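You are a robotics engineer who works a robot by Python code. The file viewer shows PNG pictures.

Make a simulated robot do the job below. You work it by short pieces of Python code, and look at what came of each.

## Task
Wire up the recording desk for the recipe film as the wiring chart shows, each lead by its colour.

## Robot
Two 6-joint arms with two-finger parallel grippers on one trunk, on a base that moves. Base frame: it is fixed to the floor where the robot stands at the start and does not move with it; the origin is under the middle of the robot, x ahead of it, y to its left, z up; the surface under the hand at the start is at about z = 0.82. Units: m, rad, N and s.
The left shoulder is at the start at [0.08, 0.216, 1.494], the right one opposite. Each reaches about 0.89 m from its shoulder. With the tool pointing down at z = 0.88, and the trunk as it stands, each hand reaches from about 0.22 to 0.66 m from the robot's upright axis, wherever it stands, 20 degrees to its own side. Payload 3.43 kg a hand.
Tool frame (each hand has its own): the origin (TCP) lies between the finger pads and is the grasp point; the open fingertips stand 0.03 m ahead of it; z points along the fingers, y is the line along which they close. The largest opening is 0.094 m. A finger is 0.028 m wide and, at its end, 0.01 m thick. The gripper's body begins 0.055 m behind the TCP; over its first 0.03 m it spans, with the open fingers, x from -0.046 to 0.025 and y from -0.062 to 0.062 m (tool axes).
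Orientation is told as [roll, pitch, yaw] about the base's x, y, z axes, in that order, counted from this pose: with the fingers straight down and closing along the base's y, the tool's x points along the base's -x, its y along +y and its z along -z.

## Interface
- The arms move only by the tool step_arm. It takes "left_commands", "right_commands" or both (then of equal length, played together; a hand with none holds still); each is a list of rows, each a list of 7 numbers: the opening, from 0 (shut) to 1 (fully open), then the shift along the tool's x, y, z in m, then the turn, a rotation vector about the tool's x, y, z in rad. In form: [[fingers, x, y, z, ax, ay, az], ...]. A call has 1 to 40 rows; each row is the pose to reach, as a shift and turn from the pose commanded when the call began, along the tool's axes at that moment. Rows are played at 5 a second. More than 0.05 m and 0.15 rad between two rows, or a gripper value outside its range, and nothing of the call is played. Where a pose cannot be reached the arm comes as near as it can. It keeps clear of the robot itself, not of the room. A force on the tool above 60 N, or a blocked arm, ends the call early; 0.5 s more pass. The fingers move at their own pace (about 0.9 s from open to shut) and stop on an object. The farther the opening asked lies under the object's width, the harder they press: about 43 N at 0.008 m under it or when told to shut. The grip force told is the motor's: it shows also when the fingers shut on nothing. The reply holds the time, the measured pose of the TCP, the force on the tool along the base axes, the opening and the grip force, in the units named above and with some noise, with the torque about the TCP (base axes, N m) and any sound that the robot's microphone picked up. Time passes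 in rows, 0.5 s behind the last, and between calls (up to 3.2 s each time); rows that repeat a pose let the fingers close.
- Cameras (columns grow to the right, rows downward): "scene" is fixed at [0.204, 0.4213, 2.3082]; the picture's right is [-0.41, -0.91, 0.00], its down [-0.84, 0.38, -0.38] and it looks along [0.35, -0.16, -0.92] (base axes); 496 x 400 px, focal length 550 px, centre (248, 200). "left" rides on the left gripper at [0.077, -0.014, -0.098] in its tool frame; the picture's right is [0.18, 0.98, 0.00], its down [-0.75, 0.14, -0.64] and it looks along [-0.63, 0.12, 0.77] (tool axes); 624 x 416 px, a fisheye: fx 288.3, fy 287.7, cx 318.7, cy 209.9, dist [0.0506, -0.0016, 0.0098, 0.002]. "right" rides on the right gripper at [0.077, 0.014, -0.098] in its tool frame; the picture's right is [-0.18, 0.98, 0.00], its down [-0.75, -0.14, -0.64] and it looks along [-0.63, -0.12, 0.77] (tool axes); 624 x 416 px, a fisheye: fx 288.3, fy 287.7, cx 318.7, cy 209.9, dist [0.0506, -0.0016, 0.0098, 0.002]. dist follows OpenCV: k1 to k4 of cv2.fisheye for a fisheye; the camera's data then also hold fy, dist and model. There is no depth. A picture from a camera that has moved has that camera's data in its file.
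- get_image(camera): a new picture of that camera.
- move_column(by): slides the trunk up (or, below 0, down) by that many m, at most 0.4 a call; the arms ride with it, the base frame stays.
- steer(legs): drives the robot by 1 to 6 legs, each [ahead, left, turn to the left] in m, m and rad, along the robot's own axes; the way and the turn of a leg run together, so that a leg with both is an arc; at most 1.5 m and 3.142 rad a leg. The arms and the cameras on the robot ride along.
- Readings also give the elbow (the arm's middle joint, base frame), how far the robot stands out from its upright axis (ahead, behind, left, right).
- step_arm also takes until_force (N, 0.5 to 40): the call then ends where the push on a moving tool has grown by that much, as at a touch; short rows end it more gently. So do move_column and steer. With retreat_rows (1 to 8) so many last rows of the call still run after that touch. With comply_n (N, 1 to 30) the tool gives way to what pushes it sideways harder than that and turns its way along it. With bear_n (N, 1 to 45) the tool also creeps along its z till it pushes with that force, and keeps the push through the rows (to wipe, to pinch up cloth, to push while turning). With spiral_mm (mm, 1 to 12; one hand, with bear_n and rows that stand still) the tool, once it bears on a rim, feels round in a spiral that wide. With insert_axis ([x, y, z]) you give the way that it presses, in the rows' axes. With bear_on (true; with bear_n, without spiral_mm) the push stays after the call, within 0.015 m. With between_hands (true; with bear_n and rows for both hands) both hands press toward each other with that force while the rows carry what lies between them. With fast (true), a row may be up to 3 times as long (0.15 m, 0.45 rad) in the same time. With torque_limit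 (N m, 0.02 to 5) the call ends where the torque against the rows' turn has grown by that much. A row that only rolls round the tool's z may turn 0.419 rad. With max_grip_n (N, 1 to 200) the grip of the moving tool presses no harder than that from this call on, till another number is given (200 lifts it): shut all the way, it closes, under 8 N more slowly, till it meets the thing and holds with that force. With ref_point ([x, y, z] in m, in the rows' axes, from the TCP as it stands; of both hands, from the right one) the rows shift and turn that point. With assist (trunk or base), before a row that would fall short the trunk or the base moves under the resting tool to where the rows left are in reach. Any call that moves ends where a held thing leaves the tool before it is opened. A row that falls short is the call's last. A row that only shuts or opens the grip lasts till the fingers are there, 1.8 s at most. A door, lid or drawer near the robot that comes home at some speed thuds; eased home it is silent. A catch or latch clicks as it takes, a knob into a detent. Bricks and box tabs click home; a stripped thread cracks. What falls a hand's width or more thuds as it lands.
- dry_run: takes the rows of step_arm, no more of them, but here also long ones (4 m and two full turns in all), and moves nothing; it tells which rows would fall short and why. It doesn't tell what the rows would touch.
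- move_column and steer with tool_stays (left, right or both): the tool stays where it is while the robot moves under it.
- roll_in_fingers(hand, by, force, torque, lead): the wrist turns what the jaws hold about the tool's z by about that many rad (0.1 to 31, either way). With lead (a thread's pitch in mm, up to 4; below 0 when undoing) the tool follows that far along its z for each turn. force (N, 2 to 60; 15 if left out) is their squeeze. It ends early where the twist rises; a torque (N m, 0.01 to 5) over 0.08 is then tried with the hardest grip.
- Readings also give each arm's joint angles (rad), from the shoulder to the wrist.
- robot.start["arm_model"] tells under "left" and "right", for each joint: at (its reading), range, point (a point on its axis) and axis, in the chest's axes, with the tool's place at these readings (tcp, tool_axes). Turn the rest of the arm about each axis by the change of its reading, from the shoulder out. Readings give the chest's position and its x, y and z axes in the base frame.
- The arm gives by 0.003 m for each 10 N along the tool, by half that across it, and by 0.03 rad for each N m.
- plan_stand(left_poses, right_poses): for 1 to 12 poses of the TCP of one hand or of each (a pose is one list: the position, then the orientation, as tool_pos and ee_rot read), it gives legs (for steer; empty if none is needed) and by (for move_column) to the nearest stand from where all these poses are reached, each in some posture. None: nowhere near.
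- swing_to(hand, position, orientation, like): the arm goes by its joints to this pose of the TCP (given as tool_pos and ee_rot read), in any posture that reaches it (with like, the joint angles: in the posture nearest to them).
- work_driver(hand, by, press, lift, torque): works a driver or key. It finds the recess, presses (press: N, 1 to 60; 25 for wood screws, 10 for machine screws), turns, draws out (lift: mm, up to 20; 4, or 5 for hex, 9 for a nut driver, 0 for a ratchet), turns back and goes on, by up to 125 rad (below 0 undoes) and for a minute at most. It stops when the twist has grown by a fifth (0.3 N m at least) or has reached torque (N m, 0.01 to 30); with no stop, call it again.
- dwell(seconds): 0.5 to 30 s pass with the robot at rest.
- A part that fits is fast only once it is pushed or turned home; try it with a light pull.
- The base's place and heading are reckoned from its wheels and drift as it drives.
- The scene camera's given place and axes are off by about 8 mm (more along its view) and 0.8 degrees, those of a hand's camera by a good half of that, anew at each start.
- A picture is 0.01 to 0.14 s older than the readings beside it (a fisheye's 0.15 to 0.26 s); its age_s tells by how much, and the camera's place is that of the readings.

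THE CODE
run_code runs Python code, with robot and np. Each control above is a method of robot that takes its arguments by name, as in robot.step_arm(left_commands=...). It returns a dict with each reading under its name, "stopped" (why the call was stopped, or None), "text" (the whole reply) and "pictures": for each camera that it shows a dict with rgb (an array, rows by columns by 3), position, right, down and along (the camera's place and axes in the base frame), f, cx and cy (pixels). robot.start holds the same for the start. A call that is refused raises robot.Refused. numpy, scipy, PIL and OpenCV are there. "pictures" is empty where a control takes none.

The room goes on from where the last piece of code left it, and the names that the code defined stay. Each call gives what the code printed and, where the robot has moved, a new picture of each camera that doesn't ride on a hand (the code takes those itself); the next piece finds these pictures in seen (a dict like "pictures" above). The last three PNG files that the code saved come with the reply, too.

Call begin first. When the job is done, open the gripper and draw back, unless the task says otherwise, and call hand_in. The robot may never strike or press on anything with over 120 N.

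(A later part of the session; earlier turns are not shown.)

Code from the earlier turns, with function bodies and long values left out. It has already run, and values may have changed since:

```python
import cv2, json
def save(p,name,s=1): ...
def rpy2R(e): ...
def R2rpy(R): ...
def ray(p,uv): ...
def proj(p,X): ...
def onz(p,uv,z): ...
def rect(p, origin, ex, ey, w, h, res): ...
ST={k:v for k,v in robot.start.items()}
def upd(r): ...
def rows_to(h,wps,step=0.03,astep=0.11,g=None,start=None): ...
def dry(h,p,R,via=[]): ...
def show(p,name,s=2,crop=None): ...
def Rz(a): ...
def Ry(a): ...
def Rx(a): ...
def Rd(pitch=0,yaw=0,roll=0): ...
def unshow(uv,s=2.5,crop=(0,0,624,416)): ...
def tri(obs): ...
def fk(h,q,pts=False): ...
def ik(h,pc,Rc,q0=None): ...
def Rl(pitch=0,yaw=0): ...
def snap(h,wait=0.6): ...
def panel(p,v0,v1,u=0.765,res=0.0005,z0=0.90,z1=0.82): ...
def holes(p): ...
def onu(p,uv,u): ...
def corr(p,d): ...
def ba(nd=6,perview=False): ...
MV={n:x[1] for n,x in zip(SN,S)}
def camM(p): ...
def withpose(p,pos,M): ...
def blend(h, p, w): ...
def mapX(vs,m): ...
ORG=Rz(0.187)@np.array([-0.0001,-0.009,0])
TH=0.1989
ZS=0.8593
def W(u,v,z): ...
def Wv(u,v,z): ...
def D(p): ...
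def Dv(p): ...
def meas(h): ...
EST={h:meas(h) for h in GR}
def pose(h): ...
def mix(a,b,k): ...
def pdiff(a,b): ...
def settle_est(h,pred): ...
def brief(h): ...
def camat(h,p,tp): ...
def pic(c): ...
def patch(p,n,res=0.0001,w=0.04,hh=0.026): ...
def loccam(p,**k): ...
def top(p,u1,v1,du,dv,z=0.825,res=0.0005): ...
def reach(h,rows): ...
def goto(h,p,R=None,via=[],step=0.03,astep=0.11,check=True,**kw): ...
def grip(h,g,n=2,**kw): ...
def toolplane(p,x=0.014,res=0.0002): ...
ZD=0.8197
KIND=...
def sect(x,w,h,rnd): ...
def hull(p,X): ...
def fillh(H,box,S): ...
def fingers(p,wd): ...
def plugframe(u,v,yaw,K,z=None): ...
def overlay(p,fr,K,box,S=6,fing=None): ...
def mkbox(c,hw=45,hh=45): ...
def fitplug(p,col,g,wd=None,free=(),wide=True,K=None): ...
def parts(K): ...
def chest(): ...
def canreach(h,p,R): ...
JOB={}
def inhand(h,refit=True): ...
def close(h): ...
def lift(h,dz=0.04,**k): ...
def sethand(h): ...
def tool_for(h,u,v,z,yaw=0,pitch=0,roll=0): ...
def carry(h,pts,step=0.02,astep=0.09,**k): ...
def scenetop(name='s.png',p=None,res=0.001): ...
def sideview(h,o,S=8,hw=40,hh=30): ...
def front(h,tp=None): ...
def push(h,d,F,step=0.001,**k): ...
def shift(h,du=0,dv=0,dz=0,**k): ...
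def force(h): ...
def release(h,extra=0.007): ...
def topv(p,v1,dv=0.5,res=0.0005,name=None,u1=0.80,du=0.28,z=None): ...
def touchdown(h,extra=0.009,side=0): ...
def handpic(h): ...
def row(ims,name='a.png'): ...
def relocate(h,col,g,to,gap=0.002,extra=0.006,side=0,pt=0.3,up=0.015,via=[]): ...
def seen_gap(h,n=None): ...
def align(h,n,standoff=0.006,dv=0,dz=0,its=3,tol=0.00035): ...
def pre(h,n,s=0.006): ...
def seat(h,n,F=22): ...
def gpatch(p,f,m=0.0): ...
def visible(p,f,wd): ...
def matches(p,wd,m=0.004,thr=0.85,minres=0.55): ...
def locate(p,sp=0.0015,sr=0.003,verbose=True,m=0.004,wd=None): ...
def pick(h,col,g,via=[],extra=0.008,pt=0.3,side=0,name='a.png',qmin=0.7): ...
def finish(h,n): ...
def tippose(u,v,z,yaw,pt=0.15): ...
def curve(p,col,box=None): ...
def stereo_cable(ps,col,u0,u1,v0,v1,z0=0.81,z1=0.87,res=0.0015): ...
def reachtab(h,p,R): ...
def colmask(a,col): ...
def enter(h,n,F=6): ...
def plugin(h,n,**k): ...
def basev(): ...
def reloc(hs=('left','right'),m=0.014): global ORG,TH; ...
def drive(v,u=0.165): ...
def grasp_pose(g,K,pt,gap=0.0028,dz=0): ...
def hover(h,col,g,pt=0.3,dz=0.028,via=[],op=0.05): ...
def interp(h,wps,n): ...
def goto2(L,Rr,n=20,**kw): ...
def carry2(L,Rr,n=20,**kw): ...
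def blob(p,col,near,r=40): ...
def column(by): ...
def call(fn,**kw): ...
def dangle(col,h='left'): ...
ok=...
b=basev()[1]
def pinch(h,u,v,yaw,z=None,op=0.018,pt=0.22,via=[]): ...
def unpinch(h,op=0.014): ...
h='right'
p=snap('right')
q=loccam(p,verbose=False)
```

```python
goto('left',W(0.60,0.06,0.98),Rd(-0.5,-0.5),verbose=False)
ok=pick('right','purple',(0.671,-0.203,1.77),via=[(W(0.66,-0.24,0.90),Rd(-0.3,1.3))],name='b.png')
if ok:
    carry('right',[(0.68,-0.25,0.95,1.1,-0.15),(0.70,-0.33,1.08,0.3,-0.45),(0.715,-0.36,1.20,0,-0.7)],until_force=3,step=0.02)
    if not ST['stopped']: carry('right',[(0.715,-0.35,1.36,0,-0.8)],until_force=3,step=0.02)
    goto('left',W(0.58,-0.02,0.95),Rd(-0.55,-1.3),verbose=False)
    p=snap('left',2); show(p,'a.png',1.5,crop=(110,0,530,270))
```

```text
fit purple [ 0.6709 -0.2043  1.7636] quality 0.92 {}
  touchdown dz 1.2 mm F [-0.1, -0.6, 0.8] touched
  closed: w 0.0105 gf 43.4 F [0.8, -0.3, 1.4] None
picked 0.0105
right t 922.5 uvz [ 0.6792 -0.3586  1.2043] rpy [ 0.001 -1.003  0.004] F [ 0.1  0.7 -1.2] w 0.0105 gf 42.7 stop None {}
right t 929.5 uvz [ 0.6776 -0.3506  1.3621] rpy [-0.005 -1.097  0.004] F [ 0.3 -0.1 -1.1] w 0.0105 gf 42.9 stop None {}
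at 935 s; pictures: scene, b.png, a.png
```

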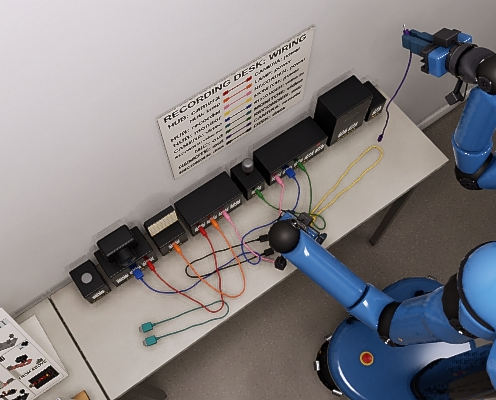

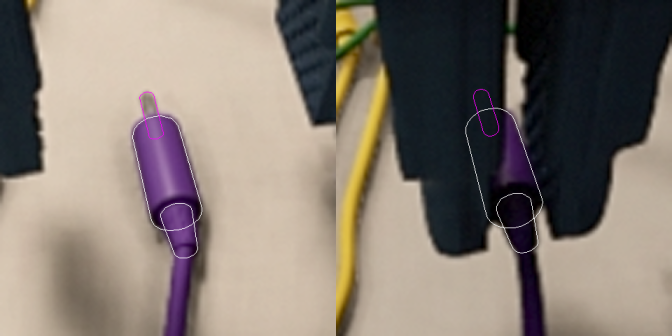

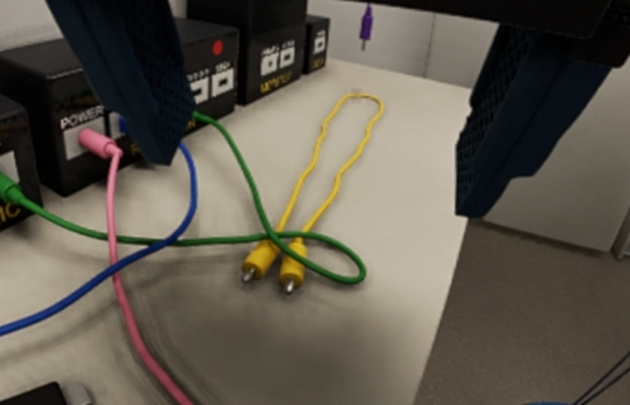

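```python
carry('right',[(0.725,-0.23,1.33,0,-0.8)],step=0.006,verbose=False); robot.dwell(seconds=10)
p,uv=dangle('purple'); d=D(p['position']); r_=Dv(ray(p,uv)[0])
for v in(-0.2,-0.23,-0.26): print(d+r_*(v-d[1])/r_[1])
row([overlay(p,None,None,(250,150,400,290),3)]); scenetop('b.png');
```

```text
232 550.0 373.0
234 550.0 373.0
233 550.0 373.0
[ 1.2548 -0.2     1.1348]
[ 1.3308 -0.23    1.15  ]
[ 1.4068 -0.26    1.1652]
at 955 s; pictures: scene, a.png, b.png
```

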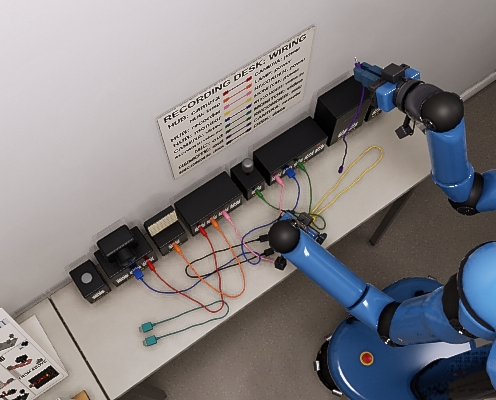

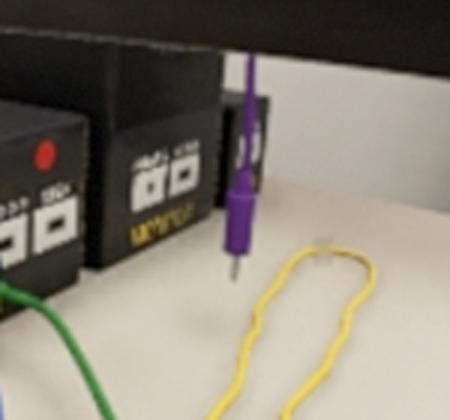

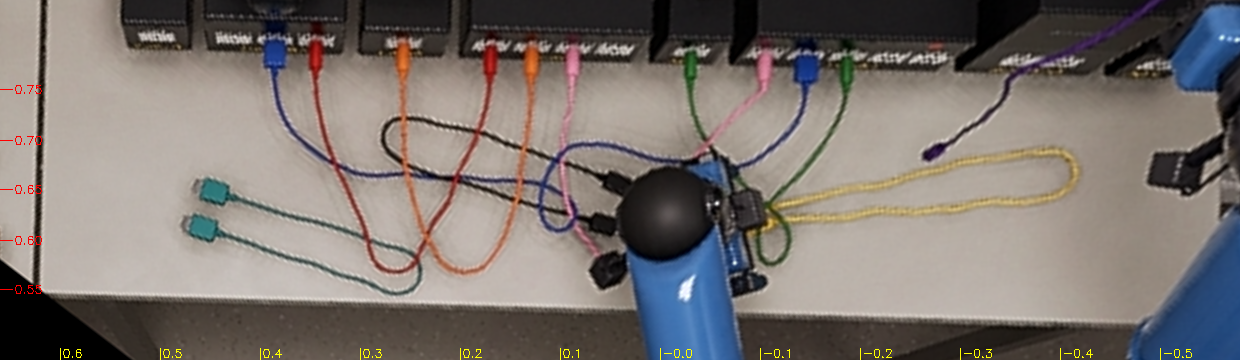

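```python
uv=unshow((235,280),3,(250,150,400,290))[0]; d=D(p['position']); r_=Dv(ray(p,uv)[0]); tip=d+r_*(-0.235-d[1])/r_[1]; print(tip)
z0=1.33-(tip[2]-ZD)+0.004; u0=0.725+(0.70-tip[0]); print(z0,u0)
if 1.25<z0<1.33 and 0.70<u0<0.755:
    carry('right',[(u0,-0.215,z0,0,-0.8)],step=0.004,verbose=False)
    carry('right',[(u0,-0.27,z0-0.017,0,-0.8),(u0,-0.32,z0-0.052,0,-0.75)],step=0.005,verbose=False)
    p=snap('left')
    carry('right',[(u0,-0.39,z0-0.11,0,-0.65),(u0-0.01,-0.46,z0-0.18,0,-0.5),(u0-0.015,-0.49,z0-0.23,0,-0.45)],step=0.007,verbose=False)
    p2=snap('left'); bx=(260,130,400,260)
    row([overlay(q,None,None,bx,3) for q in(p,p2)])
```

```text
[ 0.672  -0.235   0.8558]
1.2978533724603971 0.7530404460821212
at 973 s; pictures: scene, a.png
```

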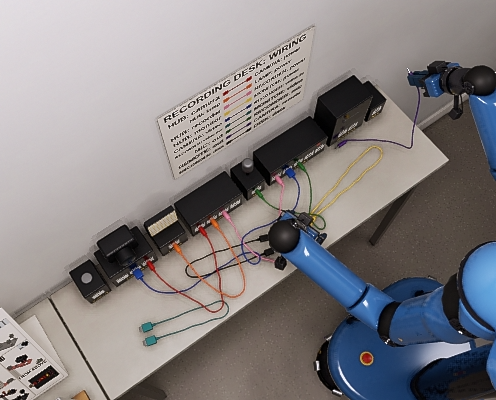

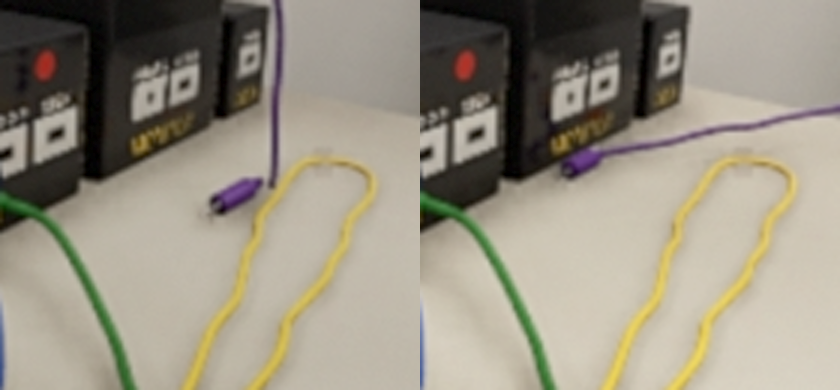

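```python
carry('right',[(0.73,-0.40,z0-0.11,0,-0.65),(0.735,-0.30,z0-0.03,0,-0.75),(0.735,-0.27,z0-0.02,0,-0.78)],step=0.008,verbose=False)
p=snap('left',1.0)
carry('right',[(0.72,-0.33,z0-0.055,0,-0.75),(0.71,-0.41,z0-0.11,0,-0.65)],step=0.006,verbose=False)
p2=snap('left',1.0)
row([overlay(q,None,None,bx,3) for q in(p,p2)])
```

```text
at 990 s; pictures: scene, a.png
```

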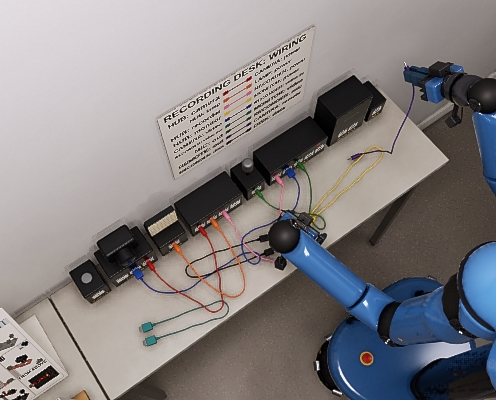

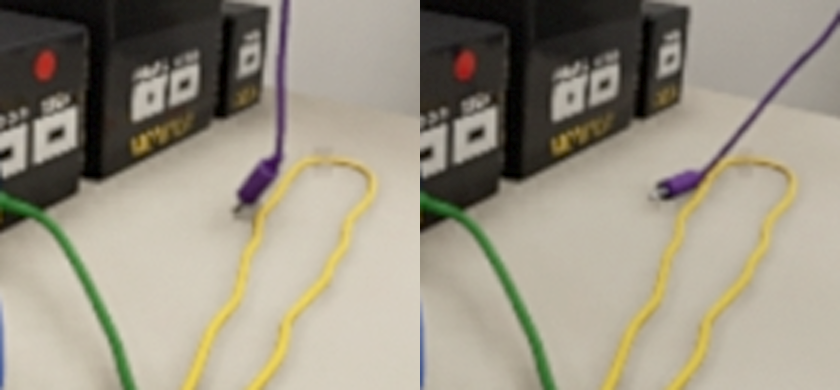

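```python
carry('right',[(0.695,-0.49,z0-0.17,0,-0.5),(0.69,-0.54,z0-0.21,0,-0.45)],step=0.005,verbose=False)
goto('left',W(0.63,-0.26,0.94),Rd(-0.35,0.2),via=[(W(0.60,-0.12,0.97),Rd(-0.45,-0.4))],verbose=False)
p=snap('left'); topv(loccam(p,verbose=False),-0.14,0.38,name='b.png',u1=0.78,du=0.21,res=0.0005);
```

```text
at 1001 s; pictures: scene, b.png
```

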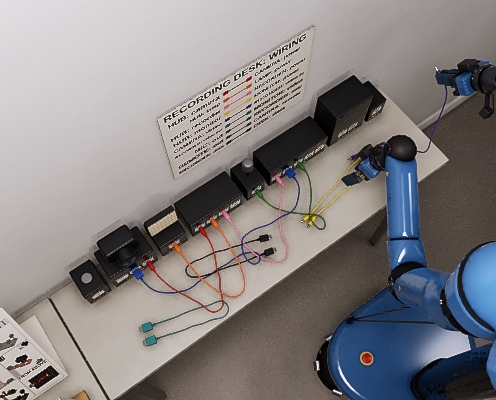

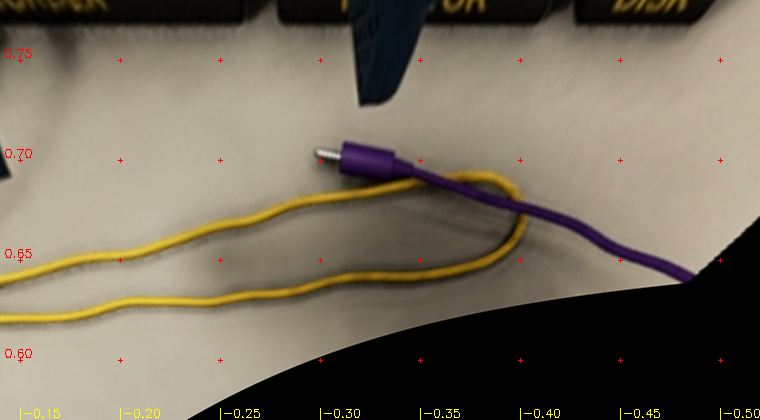

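```python
def drive(v,u=0.165,**k):
    b=basev(); hd=ST['robot x, y, heading'][2]; d=Rz(-hd)@Wv(u-b[0],v-b[1],0)
    r=call(robot.steer,legs=[[float(d[0]),float(d[1]),0.0]],**k)
    for h in EST: EST[h]=meas(h)
    print('base',basev(),'heading off',round(ST['robot x, y, heading'][2]-TH,4),ST['stopped'])
goto('left',W(0.59,-0.17,0.95),Rd(-0.35,0.0),verbose=False)
drive(-0.32,u=0.17,tool_stays='right'); reloc(('left',)); print(front('right'))
print(reachtab('left',*grasp_pose((0.701,-0.312,1.42),KIND['jack'],0.3)),reachtab('left',*tippose(0.672,-0.27,ZD,1.82,0.22)))
p=snap('left'); topv(loccam(p,verbose=False),-0.14,0.38,name='b.png',u1=0.76,du=0.16,res=0.0005);
```

```text
base [ 0.1671 -0.3238  0.    ] heading off -0.0122 None
  reloc 7 labels; shift mm [-0.2 -1.3] yaw 0.0005 res 0.06
  reloc 7 labels; shift mm [-0.  0.] yaw -0.0 res 0.06
[ 0.6893 -0.5377  1.0884]
[(0.05, 0.42), (0, 0.48), (-0.05, 0.3), (-0.1, 0.14)] [(0.05, 0.54), (0, 0.35), (-0.05, 0.19), (-0.1, 0.04)]
at 1006 s; pictures: scene, b.png
```

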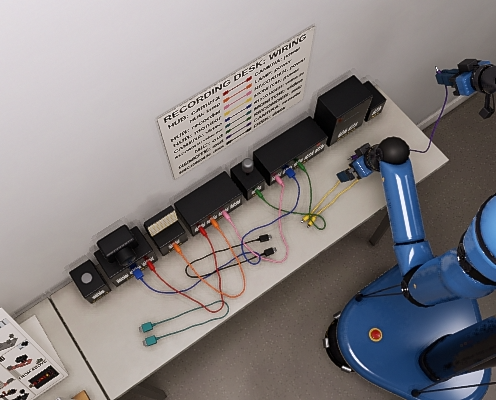

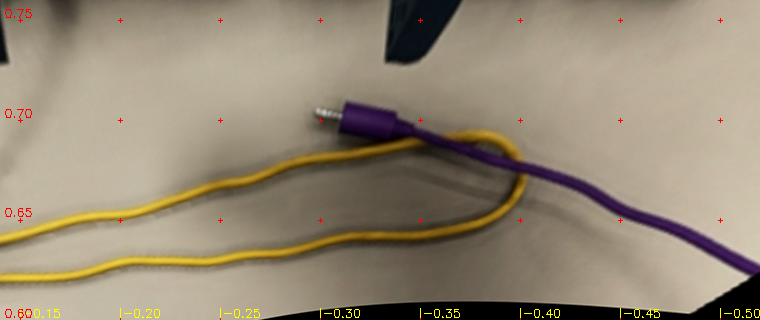

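```python
h='left'
if pinch(h,0.674,-0.27,1.8,via=[(W(0.65,-0.25,0.90),Rd(-0.28,1.3))]):
    goto(h,*tippose(0.652,-0.265,ZD+0.002,1.62,0.22),step=0.003,astep=0.03,verbose=False)
unpinch(h)
im=hover('left','purple',(0.701,-0.312,1.42)); row([im,topv(JOB['left']['hov'],-0.27,0.14,u1=0.75,du=0.12,res=0.00025)])
```

```text
left t 1013.4 uvz [ 0.6758 -0.2749  0.8525] rpy [ 0.    -0.222  1.8  ] F [0.2 0.5 0.8] w 0.0176 gf 0.2 stop stopped in row 12 (left hand): the force on the tool changed by as much as was asked; the commanded pose now lies on the row's line, as far along as the tool got {}
  pinch w 0.003 tip z 0.0005
  fit purple [ 0.7182 -0.3125  1.3725] quality 0.94 {}
  fit purple [ 0.7177 -0.3133  1.3716] quality 0.94 {}
at 1023 s; pictures: scene, a.png
```

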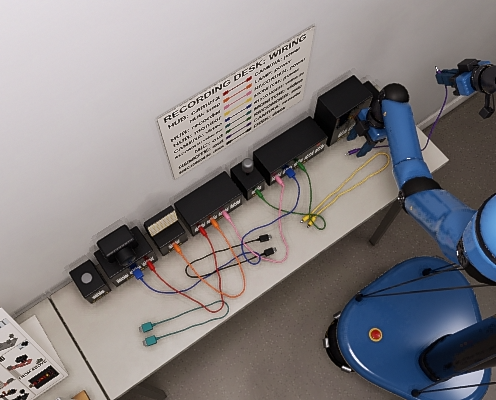

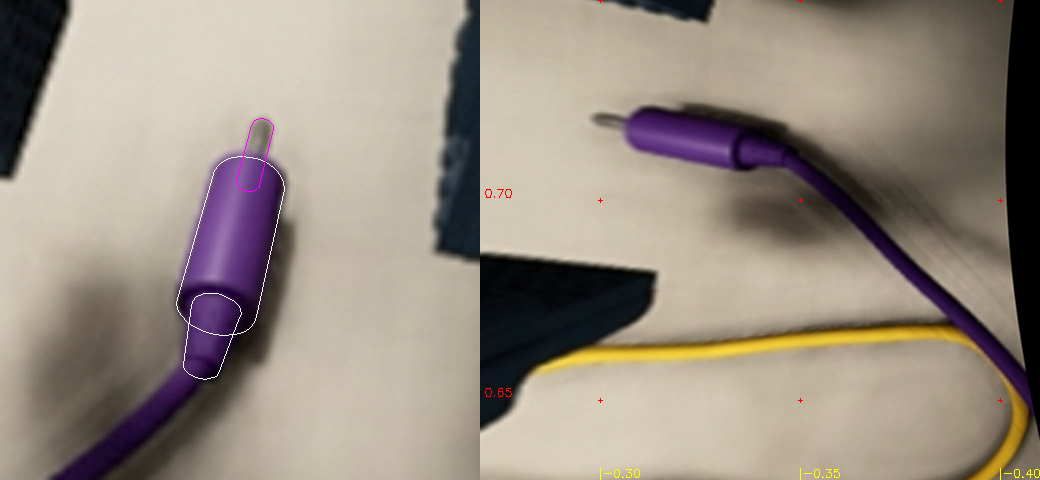

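```python
h='left'
ok=touchdown(h,0.008)
if ok:
    close(h); t=pose(h); goto(h,t[0]+Wv(-0.02,0,0.04),t[1],step=0.01,verbose=False); a=handpic(h); row([cv2.resize(a,None,fx=0.7,fy=0.7)])
    b=basev()[1]
    carry2([(0.67,-0.26,0.98,0.6,-0.25),(0.68,b+0.12,1.13,0,-0.5)],[(0.69,-0.50,1.10,0,-0.47),(0.68,b-0.13,1.13,0,-0.5)],n=24)
    drive(0.19,u=0.175); print(front('left'),front('right'),ST['stands out'])
    print(reachtab('right',*tool_for('right',0.775,MV['cam_remote'],ZS)),reachtab('left',*tool_for('left',0.775,MV['remote'],ZS)))
```

```text
touchdown dz -0.9 mm F [-0.2, -0.4, 1.6] touched
  closed: w 0.0104 gf 42.9 F [-0.5, 0.7, 1.4] None
base [0.1756 0.1866 0.    ] heading off -0.0096 None
[0.6845 0.3046 1.1309] [0.6885 0.055  1.1298] [0.508, 0.401, 0.325, 0.346]
[(0.05, None), (0, None), (-0.05, None), (-0.1, None)] [(0.05, 0.8), (0, 0.63), (-0.05, 0.48), (-0.1, 0.33)]
at 1041 s; pictures: scene, a.png
```

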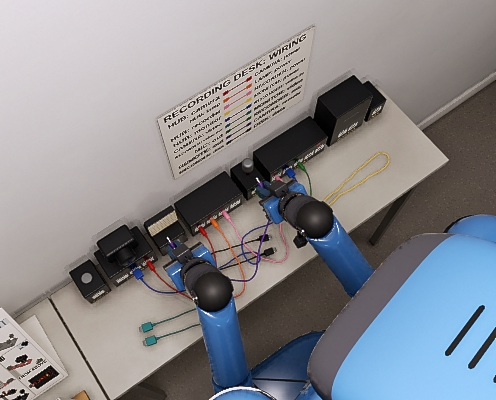

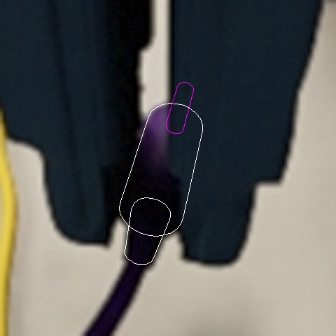

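```python
def reach_from(h,p,R,u,v,hd,zc):
    A=Rz(TH+hd); c=W(u,v,zc); q,e,mg=ik(h,A.T@(p-c),A.T@R,ST[h+'_joint angles']); 
    return (round(float(mg),2) if e<5e-4 else None)
print(ST['chest position'])
for u,v,hd in[(0.22,0.2,0),(0.175,0.19,0.2),(0.175,0.19,0.3),(0.2,0.19,0.2),(0.2,0.19,0.3)]:
    print(u,v,hd,[(zc,reach_from('right',*tool_for('right',0.785,MV['cam_remote'],ZS),u,v,hd,zc),reach_from('left',*tool_for('left',0.785,MV['remote'],ZS),u,v,hd,zc),reach_from('left',*tool_for('left',0.71,0.5,0.93),u,v,hd,zc)) for zc in(1.435,1.38)])
```

```text
[0.1337, 0.1989, 1.4322]
0.22 0.2 0 [(1.435, None, 0.61, 0.35), (1.38, 0.52, 0.44, 0.18)]
0.175 0.19 0.2 [(1.435, None, 0.73, 0.41), (1.38, 0.59, 0.55, 0.25)]
0.175 0.19 0.3 [(1.435, 0.47, 0.78, 0.43), (1.38, 0.66, 0.6, 0.27)]
0.2 0.19 0.2 [(1.435, 0.33, 0.69, 0.39), (1.38, 0.67, 0.52, 0.22)]
0.2 0.19 0.3 [(1.435, 0.68, 0.72, 0.41), (1.38, 0.59, 0.55, 0.24)]
at 1041 s; pictures: none, as the robot has not moved
```

```python
call(robot.steer,legs=[[0,0,0.26]]); print(ST['stopped'],basev(),ST['stands out']); column(-0.04)
carry2([(0.70,0.47,1.06,0,-0.4),(0.71,0.50,0.93,0,0)],[(0.70,0.27,1.08,0,-0.4),(0.71,0.31,0.96,0,-0.05)],n=20)
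ok=reloc()
if ok:
    carry('left',[(0.735,MV['remote'],0.875,0),pre('left','remote',0.007)],step=0.012,verbose=False)
    ok=plugin('left','remote',standoff=0.007)
scenetop('b.png');
```

```text
None [0.1764 0.1852 0.    ] [0.508, 0.401, 0.363, 0.333]
  reloc 16 labels; shift mm [-2.4  6.7] yaw 0.0078 res 0.08
  reloc 14 labels; shift mm [-0. -0.] yaw -0.0 res 0.07
  align 3 holes, err [-0.3  0.3 -0.7 -2.   0.5  1.1]
  align 3 holes, err [-0.3  0.3  0.1 -1.7  0.5  1.3]
  push: gap 5.0 mm F [-1.   1.1  1. ] M [0.03 0.02 0.  ] stopped []
  seen: gap 3.8 side -0.1 up -0.9 (3 holes) F [-2.1  0.4 -1.9]
  HEARD snap
  push: gap -1.1 mm F [-7.   4.1 -0.2] M [0.07 0.2  0.1 ] stopped ['heard: snap']
  seen: gap -1.2 side 0.2 up -0.5 (3 holes) F [-6.6  3.9 -2.3]
  heard snap F now -1.9
  released F [-0.2, -0.2, 0.6] None None
DONE remote purple
at 1068 s; pictures: scene, b.png
```

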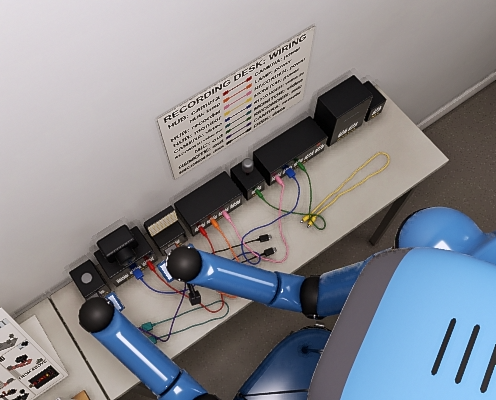

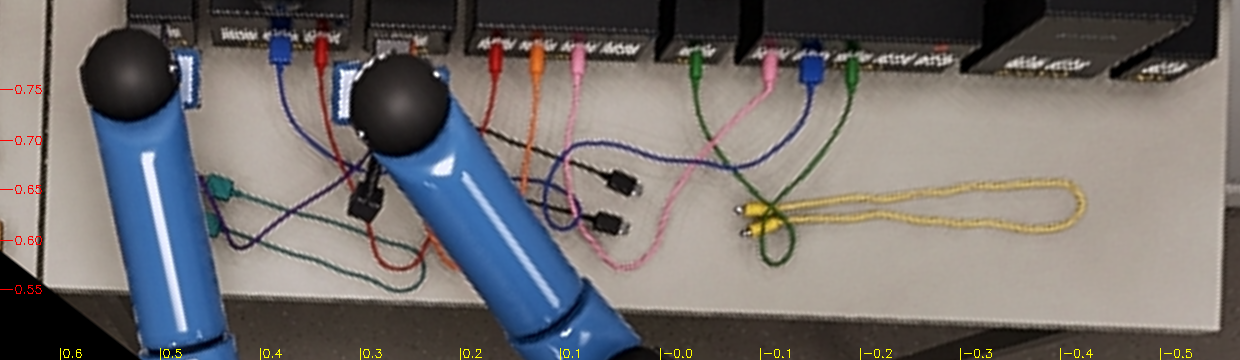

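```python
goto('left',W(0.60,0.565,1.17),Rd(-0.9,0.0),via=[(W(0.66,0.53,1.02),Rd(-0.55))],verbose=False)
carry('right',[(0.715,0.40,0.92,0,0),(0.735,MV['cam_remote'],0.88,0),pre('right','cam_remote',0.007)],step=0.012,verbose=False)
ok=plugin('right','cam_remote',standoff=0.007)
if ok:
    goto('right',W(0.60,0.40,0.97),Rd(-0.3,0.1),g=1.0,verbose=False); p=snap('right'); topv(loccam(p,verbose=False),0.62,0.48,name='b.png',du=0.29,res=0.0006)
```

```text
align 2 holes, err [-0.4  0.3  0.2  3.7 -3.3 -1.1]
  push: gap 7.2 mm F [-0.6 -0.1  0.2] M [-0.01  0.01 -0.02] stopped []
  seen: gap 6.2 side -0.2 up -0.1 (5 holes) F [-2.3 -2.3 -0.6]
  HEARD snap
  push: gap 0.0 mm F [-5.8  0.3 -0.4] M [-0.04  0.18 -0.01] stopped ['heard: snap']
  seen: gap 0.2 side -0.2 up -0.4 (5 holes) F [-8.7  0.2 -2. ]
  heard snap F now -0.8
  released F [-0.1, 0.1, 0.1] None None
DONE cam_remote purple
at 1092 s; pictures: scene, b.png
```

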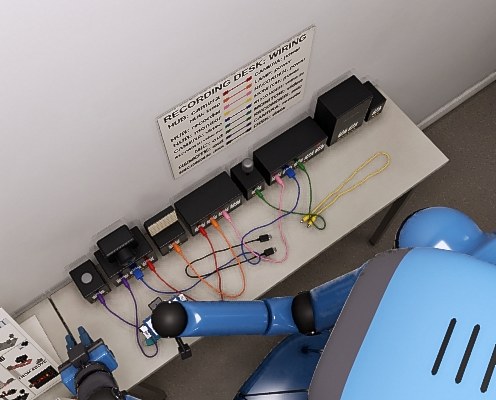

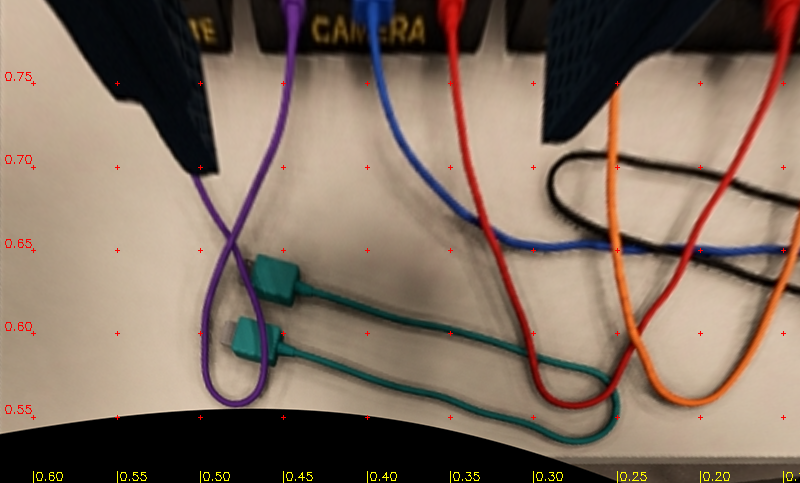

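```python
goto('right',W(0.60,0.16,0.98),Rd(-0.45,0.2),verbose=False)
goto('left',W(0.57,0.50,0.99),Rd(-0.5,0.2),g=1.0,verbose=False)
column(0.05)
call(robot.steer,legs=[[0,0,float(TH-ST['robot x, y, heading'][2])]]); 
for h in EST: EST[h]=meas(h)
drive(-0.14,u=0.165)
goto2([(W(0.63,0.10,0.97),Rd(-0.38))],[(W(0.62,-0.20,0.95),Rd(-0.3))],n=8); reloc(m=0.018)
p=snap('right'); topv(loccam(p,verbose=False),0.0,0.46,name='b.png',u1=0.76,du=0.20,res=0.0005,z=ZD+0.003);
```

```text
base [ 0.1621 -0.1385  0.    ] heading off 0.0056 None
  reloc 19 labels; shift mm [0.3 4.3] yaw 0.0045 res 0.21
  reloc 18 labels; shift mm [0. 0.] yaw 0.0 res 0.23
at 1106 s; pictures: scene, b.png
```

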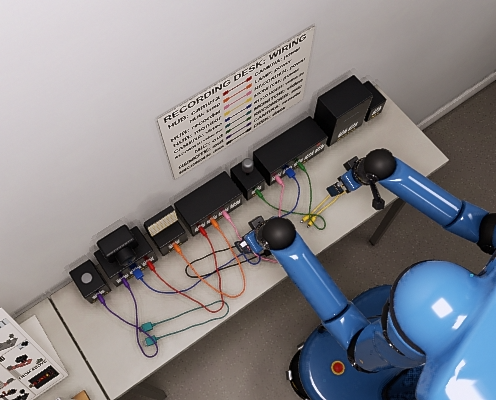

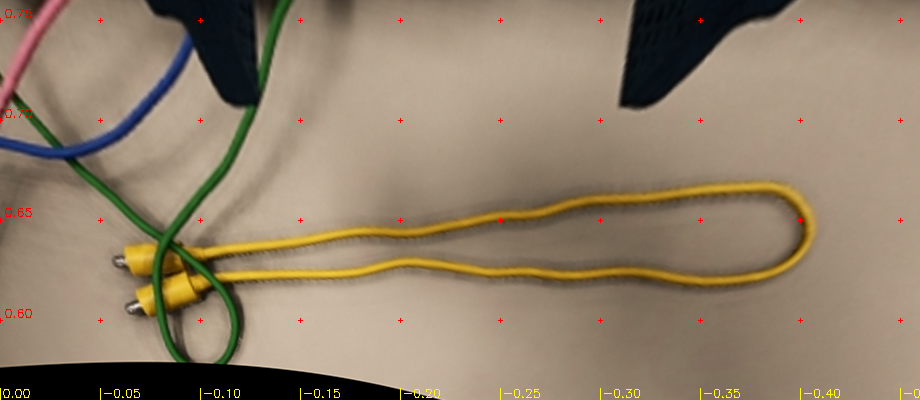

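```python
h='right'
if pinch(h,0.652,-0.25,1.76,op=0.012,via=[(W(0.64,-0.26,0.90),Rd(-0.28,1.2))]):
    goto(h,*tippose(0.695,-0.365,ZD+0.003,1.72,0.22),via=[tippose(0.665,-0.31,ZD+0.003,1.76,0.22)],step=0.005,astep=0.03,verbose=False,until_force=3)
unpinch(h)
goto(h,W(0.62,-0.22,0.95),Rd(-0.3),g=1.0,verbose=False)
p=snap('right'); topv(loccam(p,verbose=False),-0.02,0.5,name='b.png',u1=0.76,du=0.20,res=0.0005,z=ZD+0.003);
```

```text
pinch w 0.0031 tip z -0.0005
at 1127 s; pictures: scene, b.png
```

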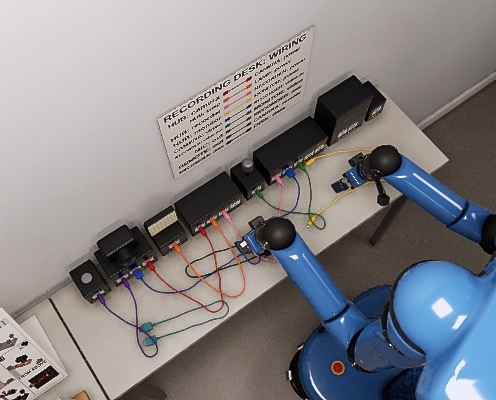

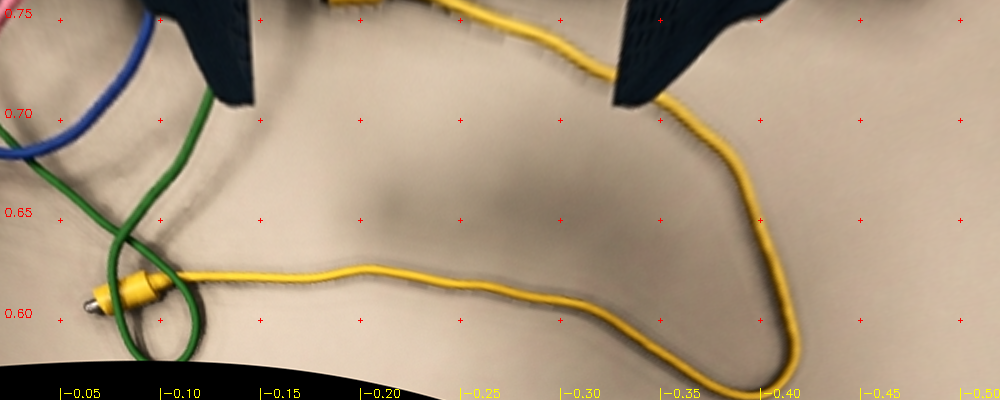

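```python
h='right'
if pinch(h,0.61,-0.30,1.39,op=0.016,via=[(W(0.61,-0.30,0.90),Rd(-0.28,1.1))]):
    goto(h,*tippose(0.625,-0.42,ZD+0.002,1.42,0.22),step=0.005,astep=0.03,verbose=False,until_force=3)
goto('left',W(0.62,-0.15,0.95),Rd(-0.3),verbose=False)
p=snap('left'); topv(loccam(p,verbose=False),-0.02,0.5,name='b.png',u1=0.78,du=0.22,res=0.0006,z=ZD+0.004);
```

```text
right t 1134.0 uvz [ 0.6093 -0.3061  0.8525] rpy [ 0.002 -0.223  1.39 ] F [0.3 0.8 0.2] w 0.0155 gf 0.0 stop stopped in row 12 (right hand): the force on the tool changed by as much as was asked; the commanded pose now lies on the row's line, as far along as the tool got {}
  pinch w 0.0031 tip z 0.0005
at 1145 s; pictures: scene, b.png
```

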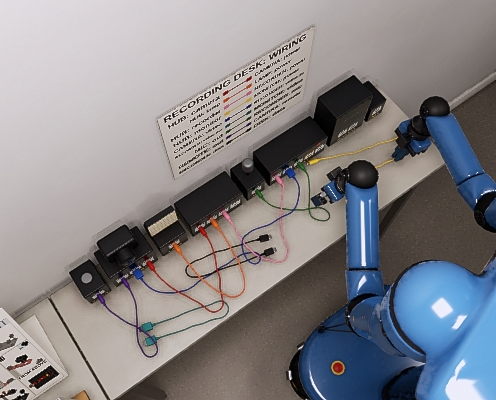

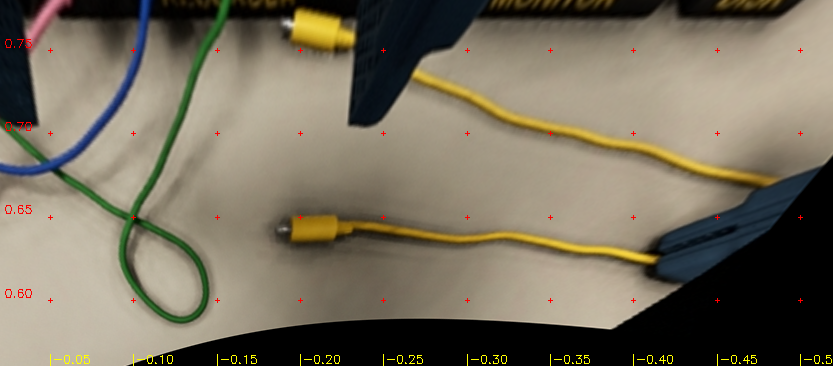

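```python
print(reachtab('left',*grasp_pose((0.643,-0.196,1.6),KIND['barrel'],0.3)))
ok=pick('left','yellow',(0.643,-0.196,1.6),via=[(W(0.63,-0.19,0.90),Rd(-0.3,1.1))])
```

```text
[(0.05, None), (0, 0.52), (-0.05, 0.3), (-0.1, 0.13)]
  fit yellow [ 0.644  -0.1952  1.6142] quality 0.99 {}
  touchdown dz -0.8 mm F [-1.0, 0.4, 1.2] touched
  closed: w 0.0117 gf 43.2 F [1.0, 0.6, 1.9] None
picked 0.0117
at 1158 s; pictures: scene, a.png
```

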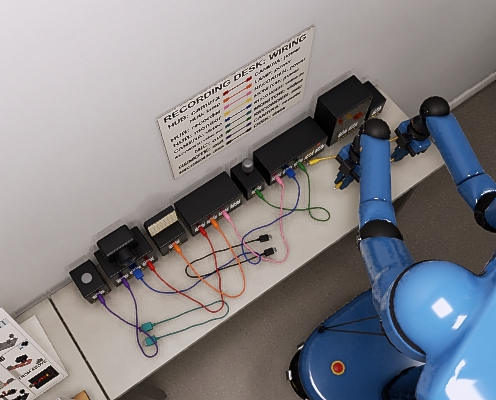

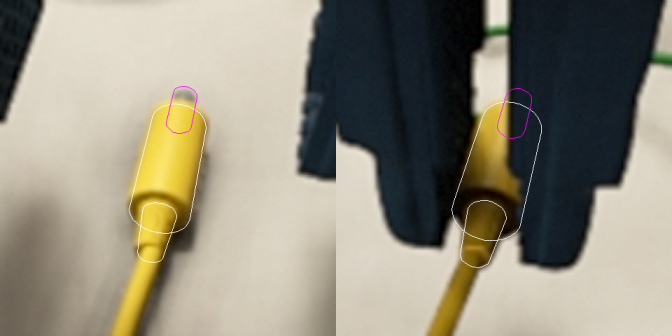

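```python
unpinch('right'); goto('right',W(0.62,-0.42,0.97),Rd(-0.35,0),g=1.0,verbose=False)
carry('left',[(0.66,-0.15,0.92,1.3),(0.70,-0.04,0.93,0.7),(0.72,0.06,0.92,0.1)],step=0.015,verbose=False)
carry('left',[(0.745,MV['hub_mon'],0.875,0),pre('left','hub_mon',0.007)],step=0.012,verbose=False)
ok=plugin('left','hub_mon',standoff=0.007)
if ok: goto('left',W(0.62,0.12,0.98),Rd(-0.38),g=1.0,verbose=False)
goto('right',W(0.61,-0.26,0.97),Rd(-0.3,0),verbose=False)
p=snap('right'); topv(loccam(p,verbose=False),0.06,0.6,name='b.png',u1=0.78,du=0.24,res=0.0006,z=ZD+0.004);
```

```text
align 6 holes, err [ 0.3  0.5  0.1 -1.9  0.7  2.7]
  align 6 holes, err [ 0.5  0.6 -0.4 -2.   0.9  2.6]
  align 6 holes, err [ 0.3 -0.4 -0.1  5.  -2.1 -5.9]
  align 6 holes, err [ 0.1 -0.1 -0.7  0.8 -0.1 -0.3]
  push: gap 6.5 mm F [-1.2  1.2 -0.3] M [ 0.02  0.01 -0.01] stopped []
  seen: gap 6.0 side 0.1 up 0.2 (6 holes) F [-2.2  1.1  0.9]
  HEARD snap
  push: gap 0.0 mm F [-5.4  3.6  2.4] M [0.06 0.1  0.05] stopped ['heard: snap']
  seen: gap 0.2 side 0.1 up 0.0 (6 holes) F [-6.8  3.2 -1.5]
  heard snap F now -2.7
  released F [0.1, 0.2, 0.0] None None
DONE hub_mon yellow
at 1192 s; pictures: scene, b.png
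```

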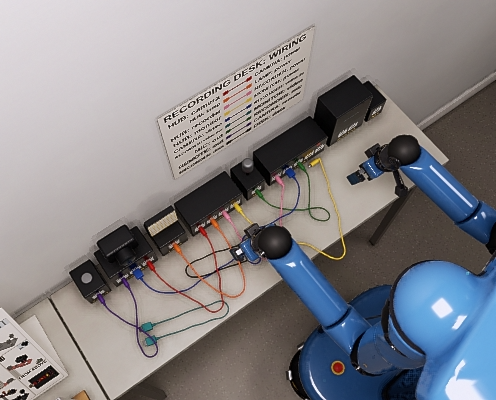

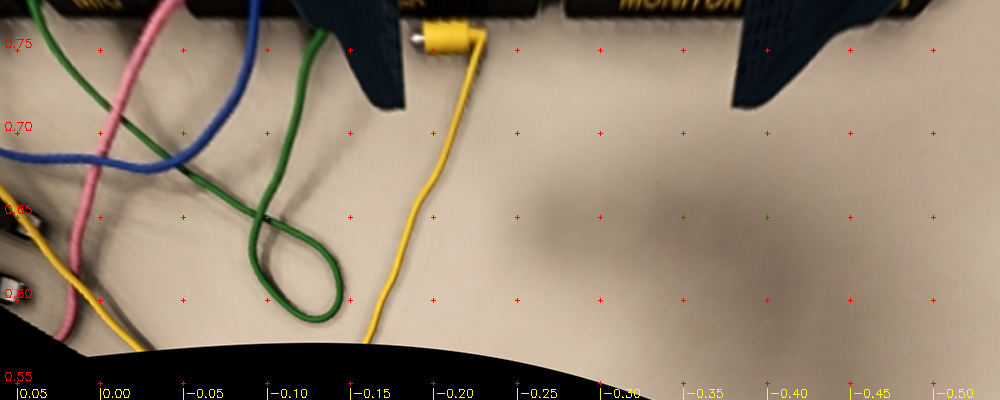

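```python
h='right'
def stereo(h,col,box,poses):
    ps=[]
    for t in poses: goto(h,*t,verbose=False); ps.append(snap(h))
    return stereo_cable(ps,col,*box)
G=stereo_cable([p,snap('left')],'yellow',0.66,0.74,-0.25,-0.17,0.818,0.85,0.001)
for u in(0.68,0.70,0.72):
    s_=G[np.abs(G[:,0]-u)<0.002]
    if len(s_): print(s_.mean(0),len(s_))
if pinch(h,0.705,-0.212,-0.33,op=0.024,pt=0.25,via=[(W(0.67,-0.22,0.91),Rd(-0.28,-0.2))]):
    goto(h,*tippose(0.615,-0.29,ZD+0.002,-0.5,0.25),via=[tippose(0.655,-0.225,ZD+0.002,-0.3,0.25)],step=0.005,astep=0.03,verbose=False,until_force=3)
unpinch(h)
goto('right',W(0.61,-0.26,0.96),Rd(-0.3,0),g=1.0,verbose=False)
p=snap('right'); topv(loccam(p,verbose=False),-0.05,0.45,name='b.png',u1=0.78,du=0.22,res=0.0006,z=ZD+0.005);
```

```text
[ 0.68   -0.202   0.8218] 60
[ 0.6995 -0.2097  0.8222] 84
[ 0.7196 -0.2163  0.823 ] 102
right t 1198.0 uvz [ 0.6971 -0.211   0.8525] rpy [ 0.002 -0.25  -0.327] F [ 0.1 -0.2  0.8] w 0.0237 gf 0.4 stop stopped in row 12 (right hand): the force on the tool changed by as much as was asked; the commanded pose now lies on the row's line, as far along as the tool got {}
  pinch w 0.0029 tip z 0.0003
at 1211 s; pictures: scene, b.png
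```

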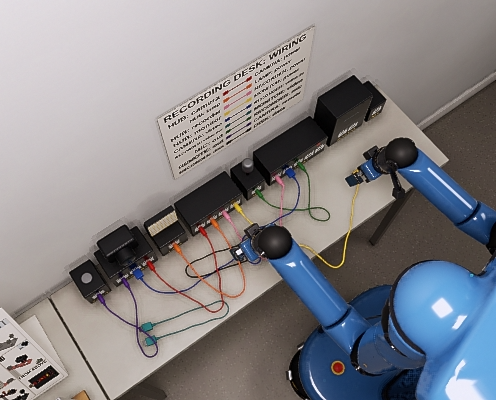

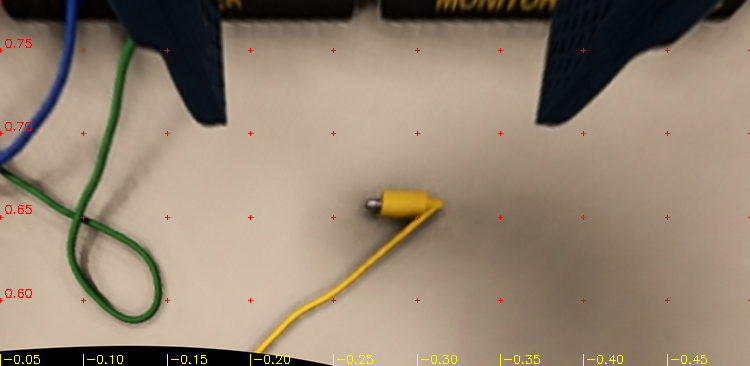

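```python
im=hover('right','yellow',(0.657,-0.28,1.55),via=[(W(0.63,-0.29,0.90),Rd(-0.3,1.0))]); J=JOB['right']; row([cv2.resize(im,None,fx=0.7,fy=0.7)],'b.png')
if J['q']>0.7 and relocate('right','yellow',J['g'],(0.685,-0.325,-0.4),gap=-0.018,extra=0.004,side=-0.001,up=0.008):
    ok=pick('right','yellow',(0.685,-0.325,-0.4),pt=0.38)
```

```text
fit yellow [ 0.6565 -0.2789  1.5531] quality 0.99 {}
  dz 0.5
  closed: w 0.0112 gf 43.0 F [0.2, 0.1, 0.6] None
  fit yellow [ 0.6847 -0.3237 -0.39  ] quality 0.98 {}
  touchdown dz -0.3 mm F [-0.7, 0.1, 1.1] touched
  closed: w 0.0109 gf 43.1 F [0.2, 0.2, 2.1] None
picked 0.0109
at 1236 s; pictures: scene, b.png, a.png
```

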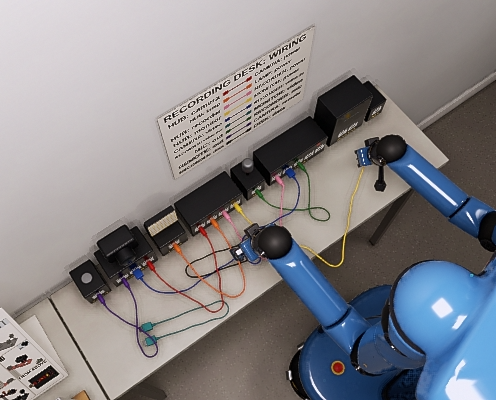

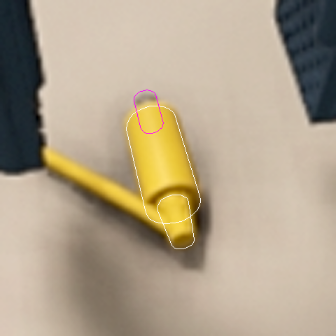

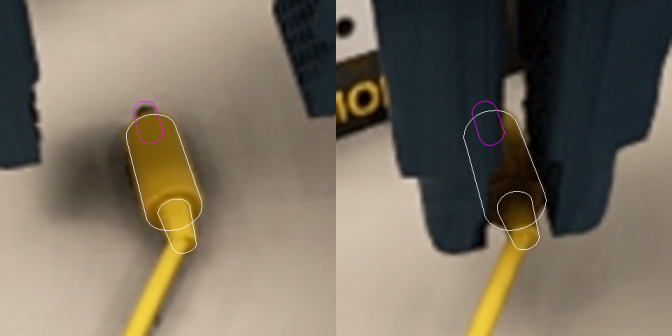

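```python
carry('right',[(0.735,MV['mon_power'],0.862,0),pre('right','mon_power',0.007)],step=0.012,verbose=False)
ok=plugin('right','mon_power',standoff=0.007)
if ok: goto('right',W(0.62,-0.36,0.98),Rd(-0.4),g=1.0,verbose=False)
goto('left',W(0.60,0.09,0.97),Rd(-0.3),verbose=False)
p=snap('left'); topv(loccam(p,verbose=False),0.32,0.45,name='b.png',u1=0.76,du=0.23,res=0.0005,z=ZD+0.005);
```

```text
align 6 holes, err [ 0.8  0.9  0.7 -4.1 -1.3 -3.2]
  align 6 holes, err [-1.  -0.1 -0.1 -4.  -1.  -3.4]
  push: gap 7.7 mm F [-2.1  0.6 -0.2] M [0.04 0.   0.03] stopped []
  seen: gap 7.7 side 0.1 up 0.0 (6 holes) F [-2.8  1.4  1.4]
  seen: gap 7.0 side 0.1 up 0.0 (6 holes) F [-5.5  1.4  2. ]
  HEARD snap
  push: gap -0.5 mm F [-6.8  0.8  3. ] M [0.02 0.18 0.  ] stopped ['heard: snap']
  seen: gap 1.0 side 0.1 up -0.2 (6 holes) F [-8.4  1.2  5. ]
  heard snap F now -2.7
  released F [0.4, 0.7, 0.4] None None
DONE mon_power yellow
at 1259 s; pictures: scene, b.png
```

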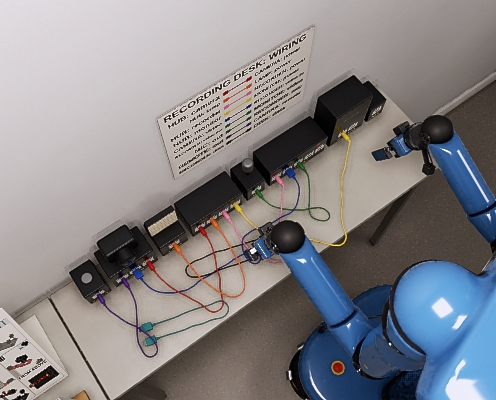

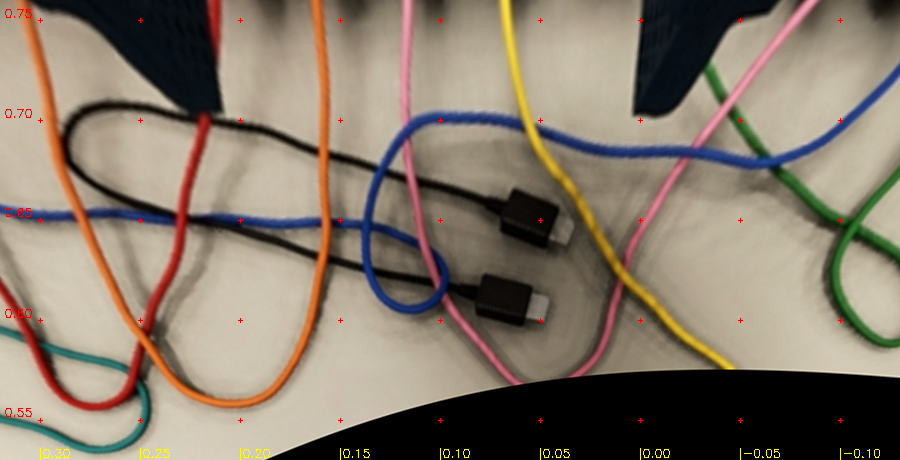

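```python
p0=loccam(p,verbose=False)
im=hover('left','black',(0.608,0.057,-1.72),dz=0.04,via=[(W(0.61,0.12,0.93),Rd(-0.35,-1.0))]); J=JOB['left']
for col,box in dict(pink=(0.56,0.66,0.0,0.13),blue=(0.58,0.70,0.03,0.15),yellow=(0.58,0.70,-0.02,0.07)).items():
    G=stereo_cable([p0,J['hov']],col,*box,0.818,0.87,0.0015)
    o,Rp=plugframe(*J['g'],J['K']); L=((ORG+G@Rz(TH).T)-o)@Rp
    k=(L[:,0]>-0.045)&(L[:,0]<0.035)&(np.abs(L[:,1])<0.035); L=L[k]
    print(col,[ (np.round(1000*L[np.abs(L[:,1]-y)<0.002].mean(0)).astype(int).tolist()) for y in np.arange(-0.03,0.031,0.01) if (np.abs(L[:,1]-y)<0.002).any()])
row([im,topv(J['hov'],0.13,0.15,u1=0.68,du=0.13,res=0.00027)])
```

```text
fit black [ 0.6002  0.0729 -2.4663] quality 0.97 {}
pink [[-4, -30, 2], [-25, -20, 4], [-34, -10, 4], [-40, 0, -2], [3, 20, 38]]
blue [[-44, -10, 10], [-41, 0, 8], [-42, 10, 5]]
yellow [[21, 21, 22], [28, 30, 12]]
at 1263 s; pictures: scene, a.png
```

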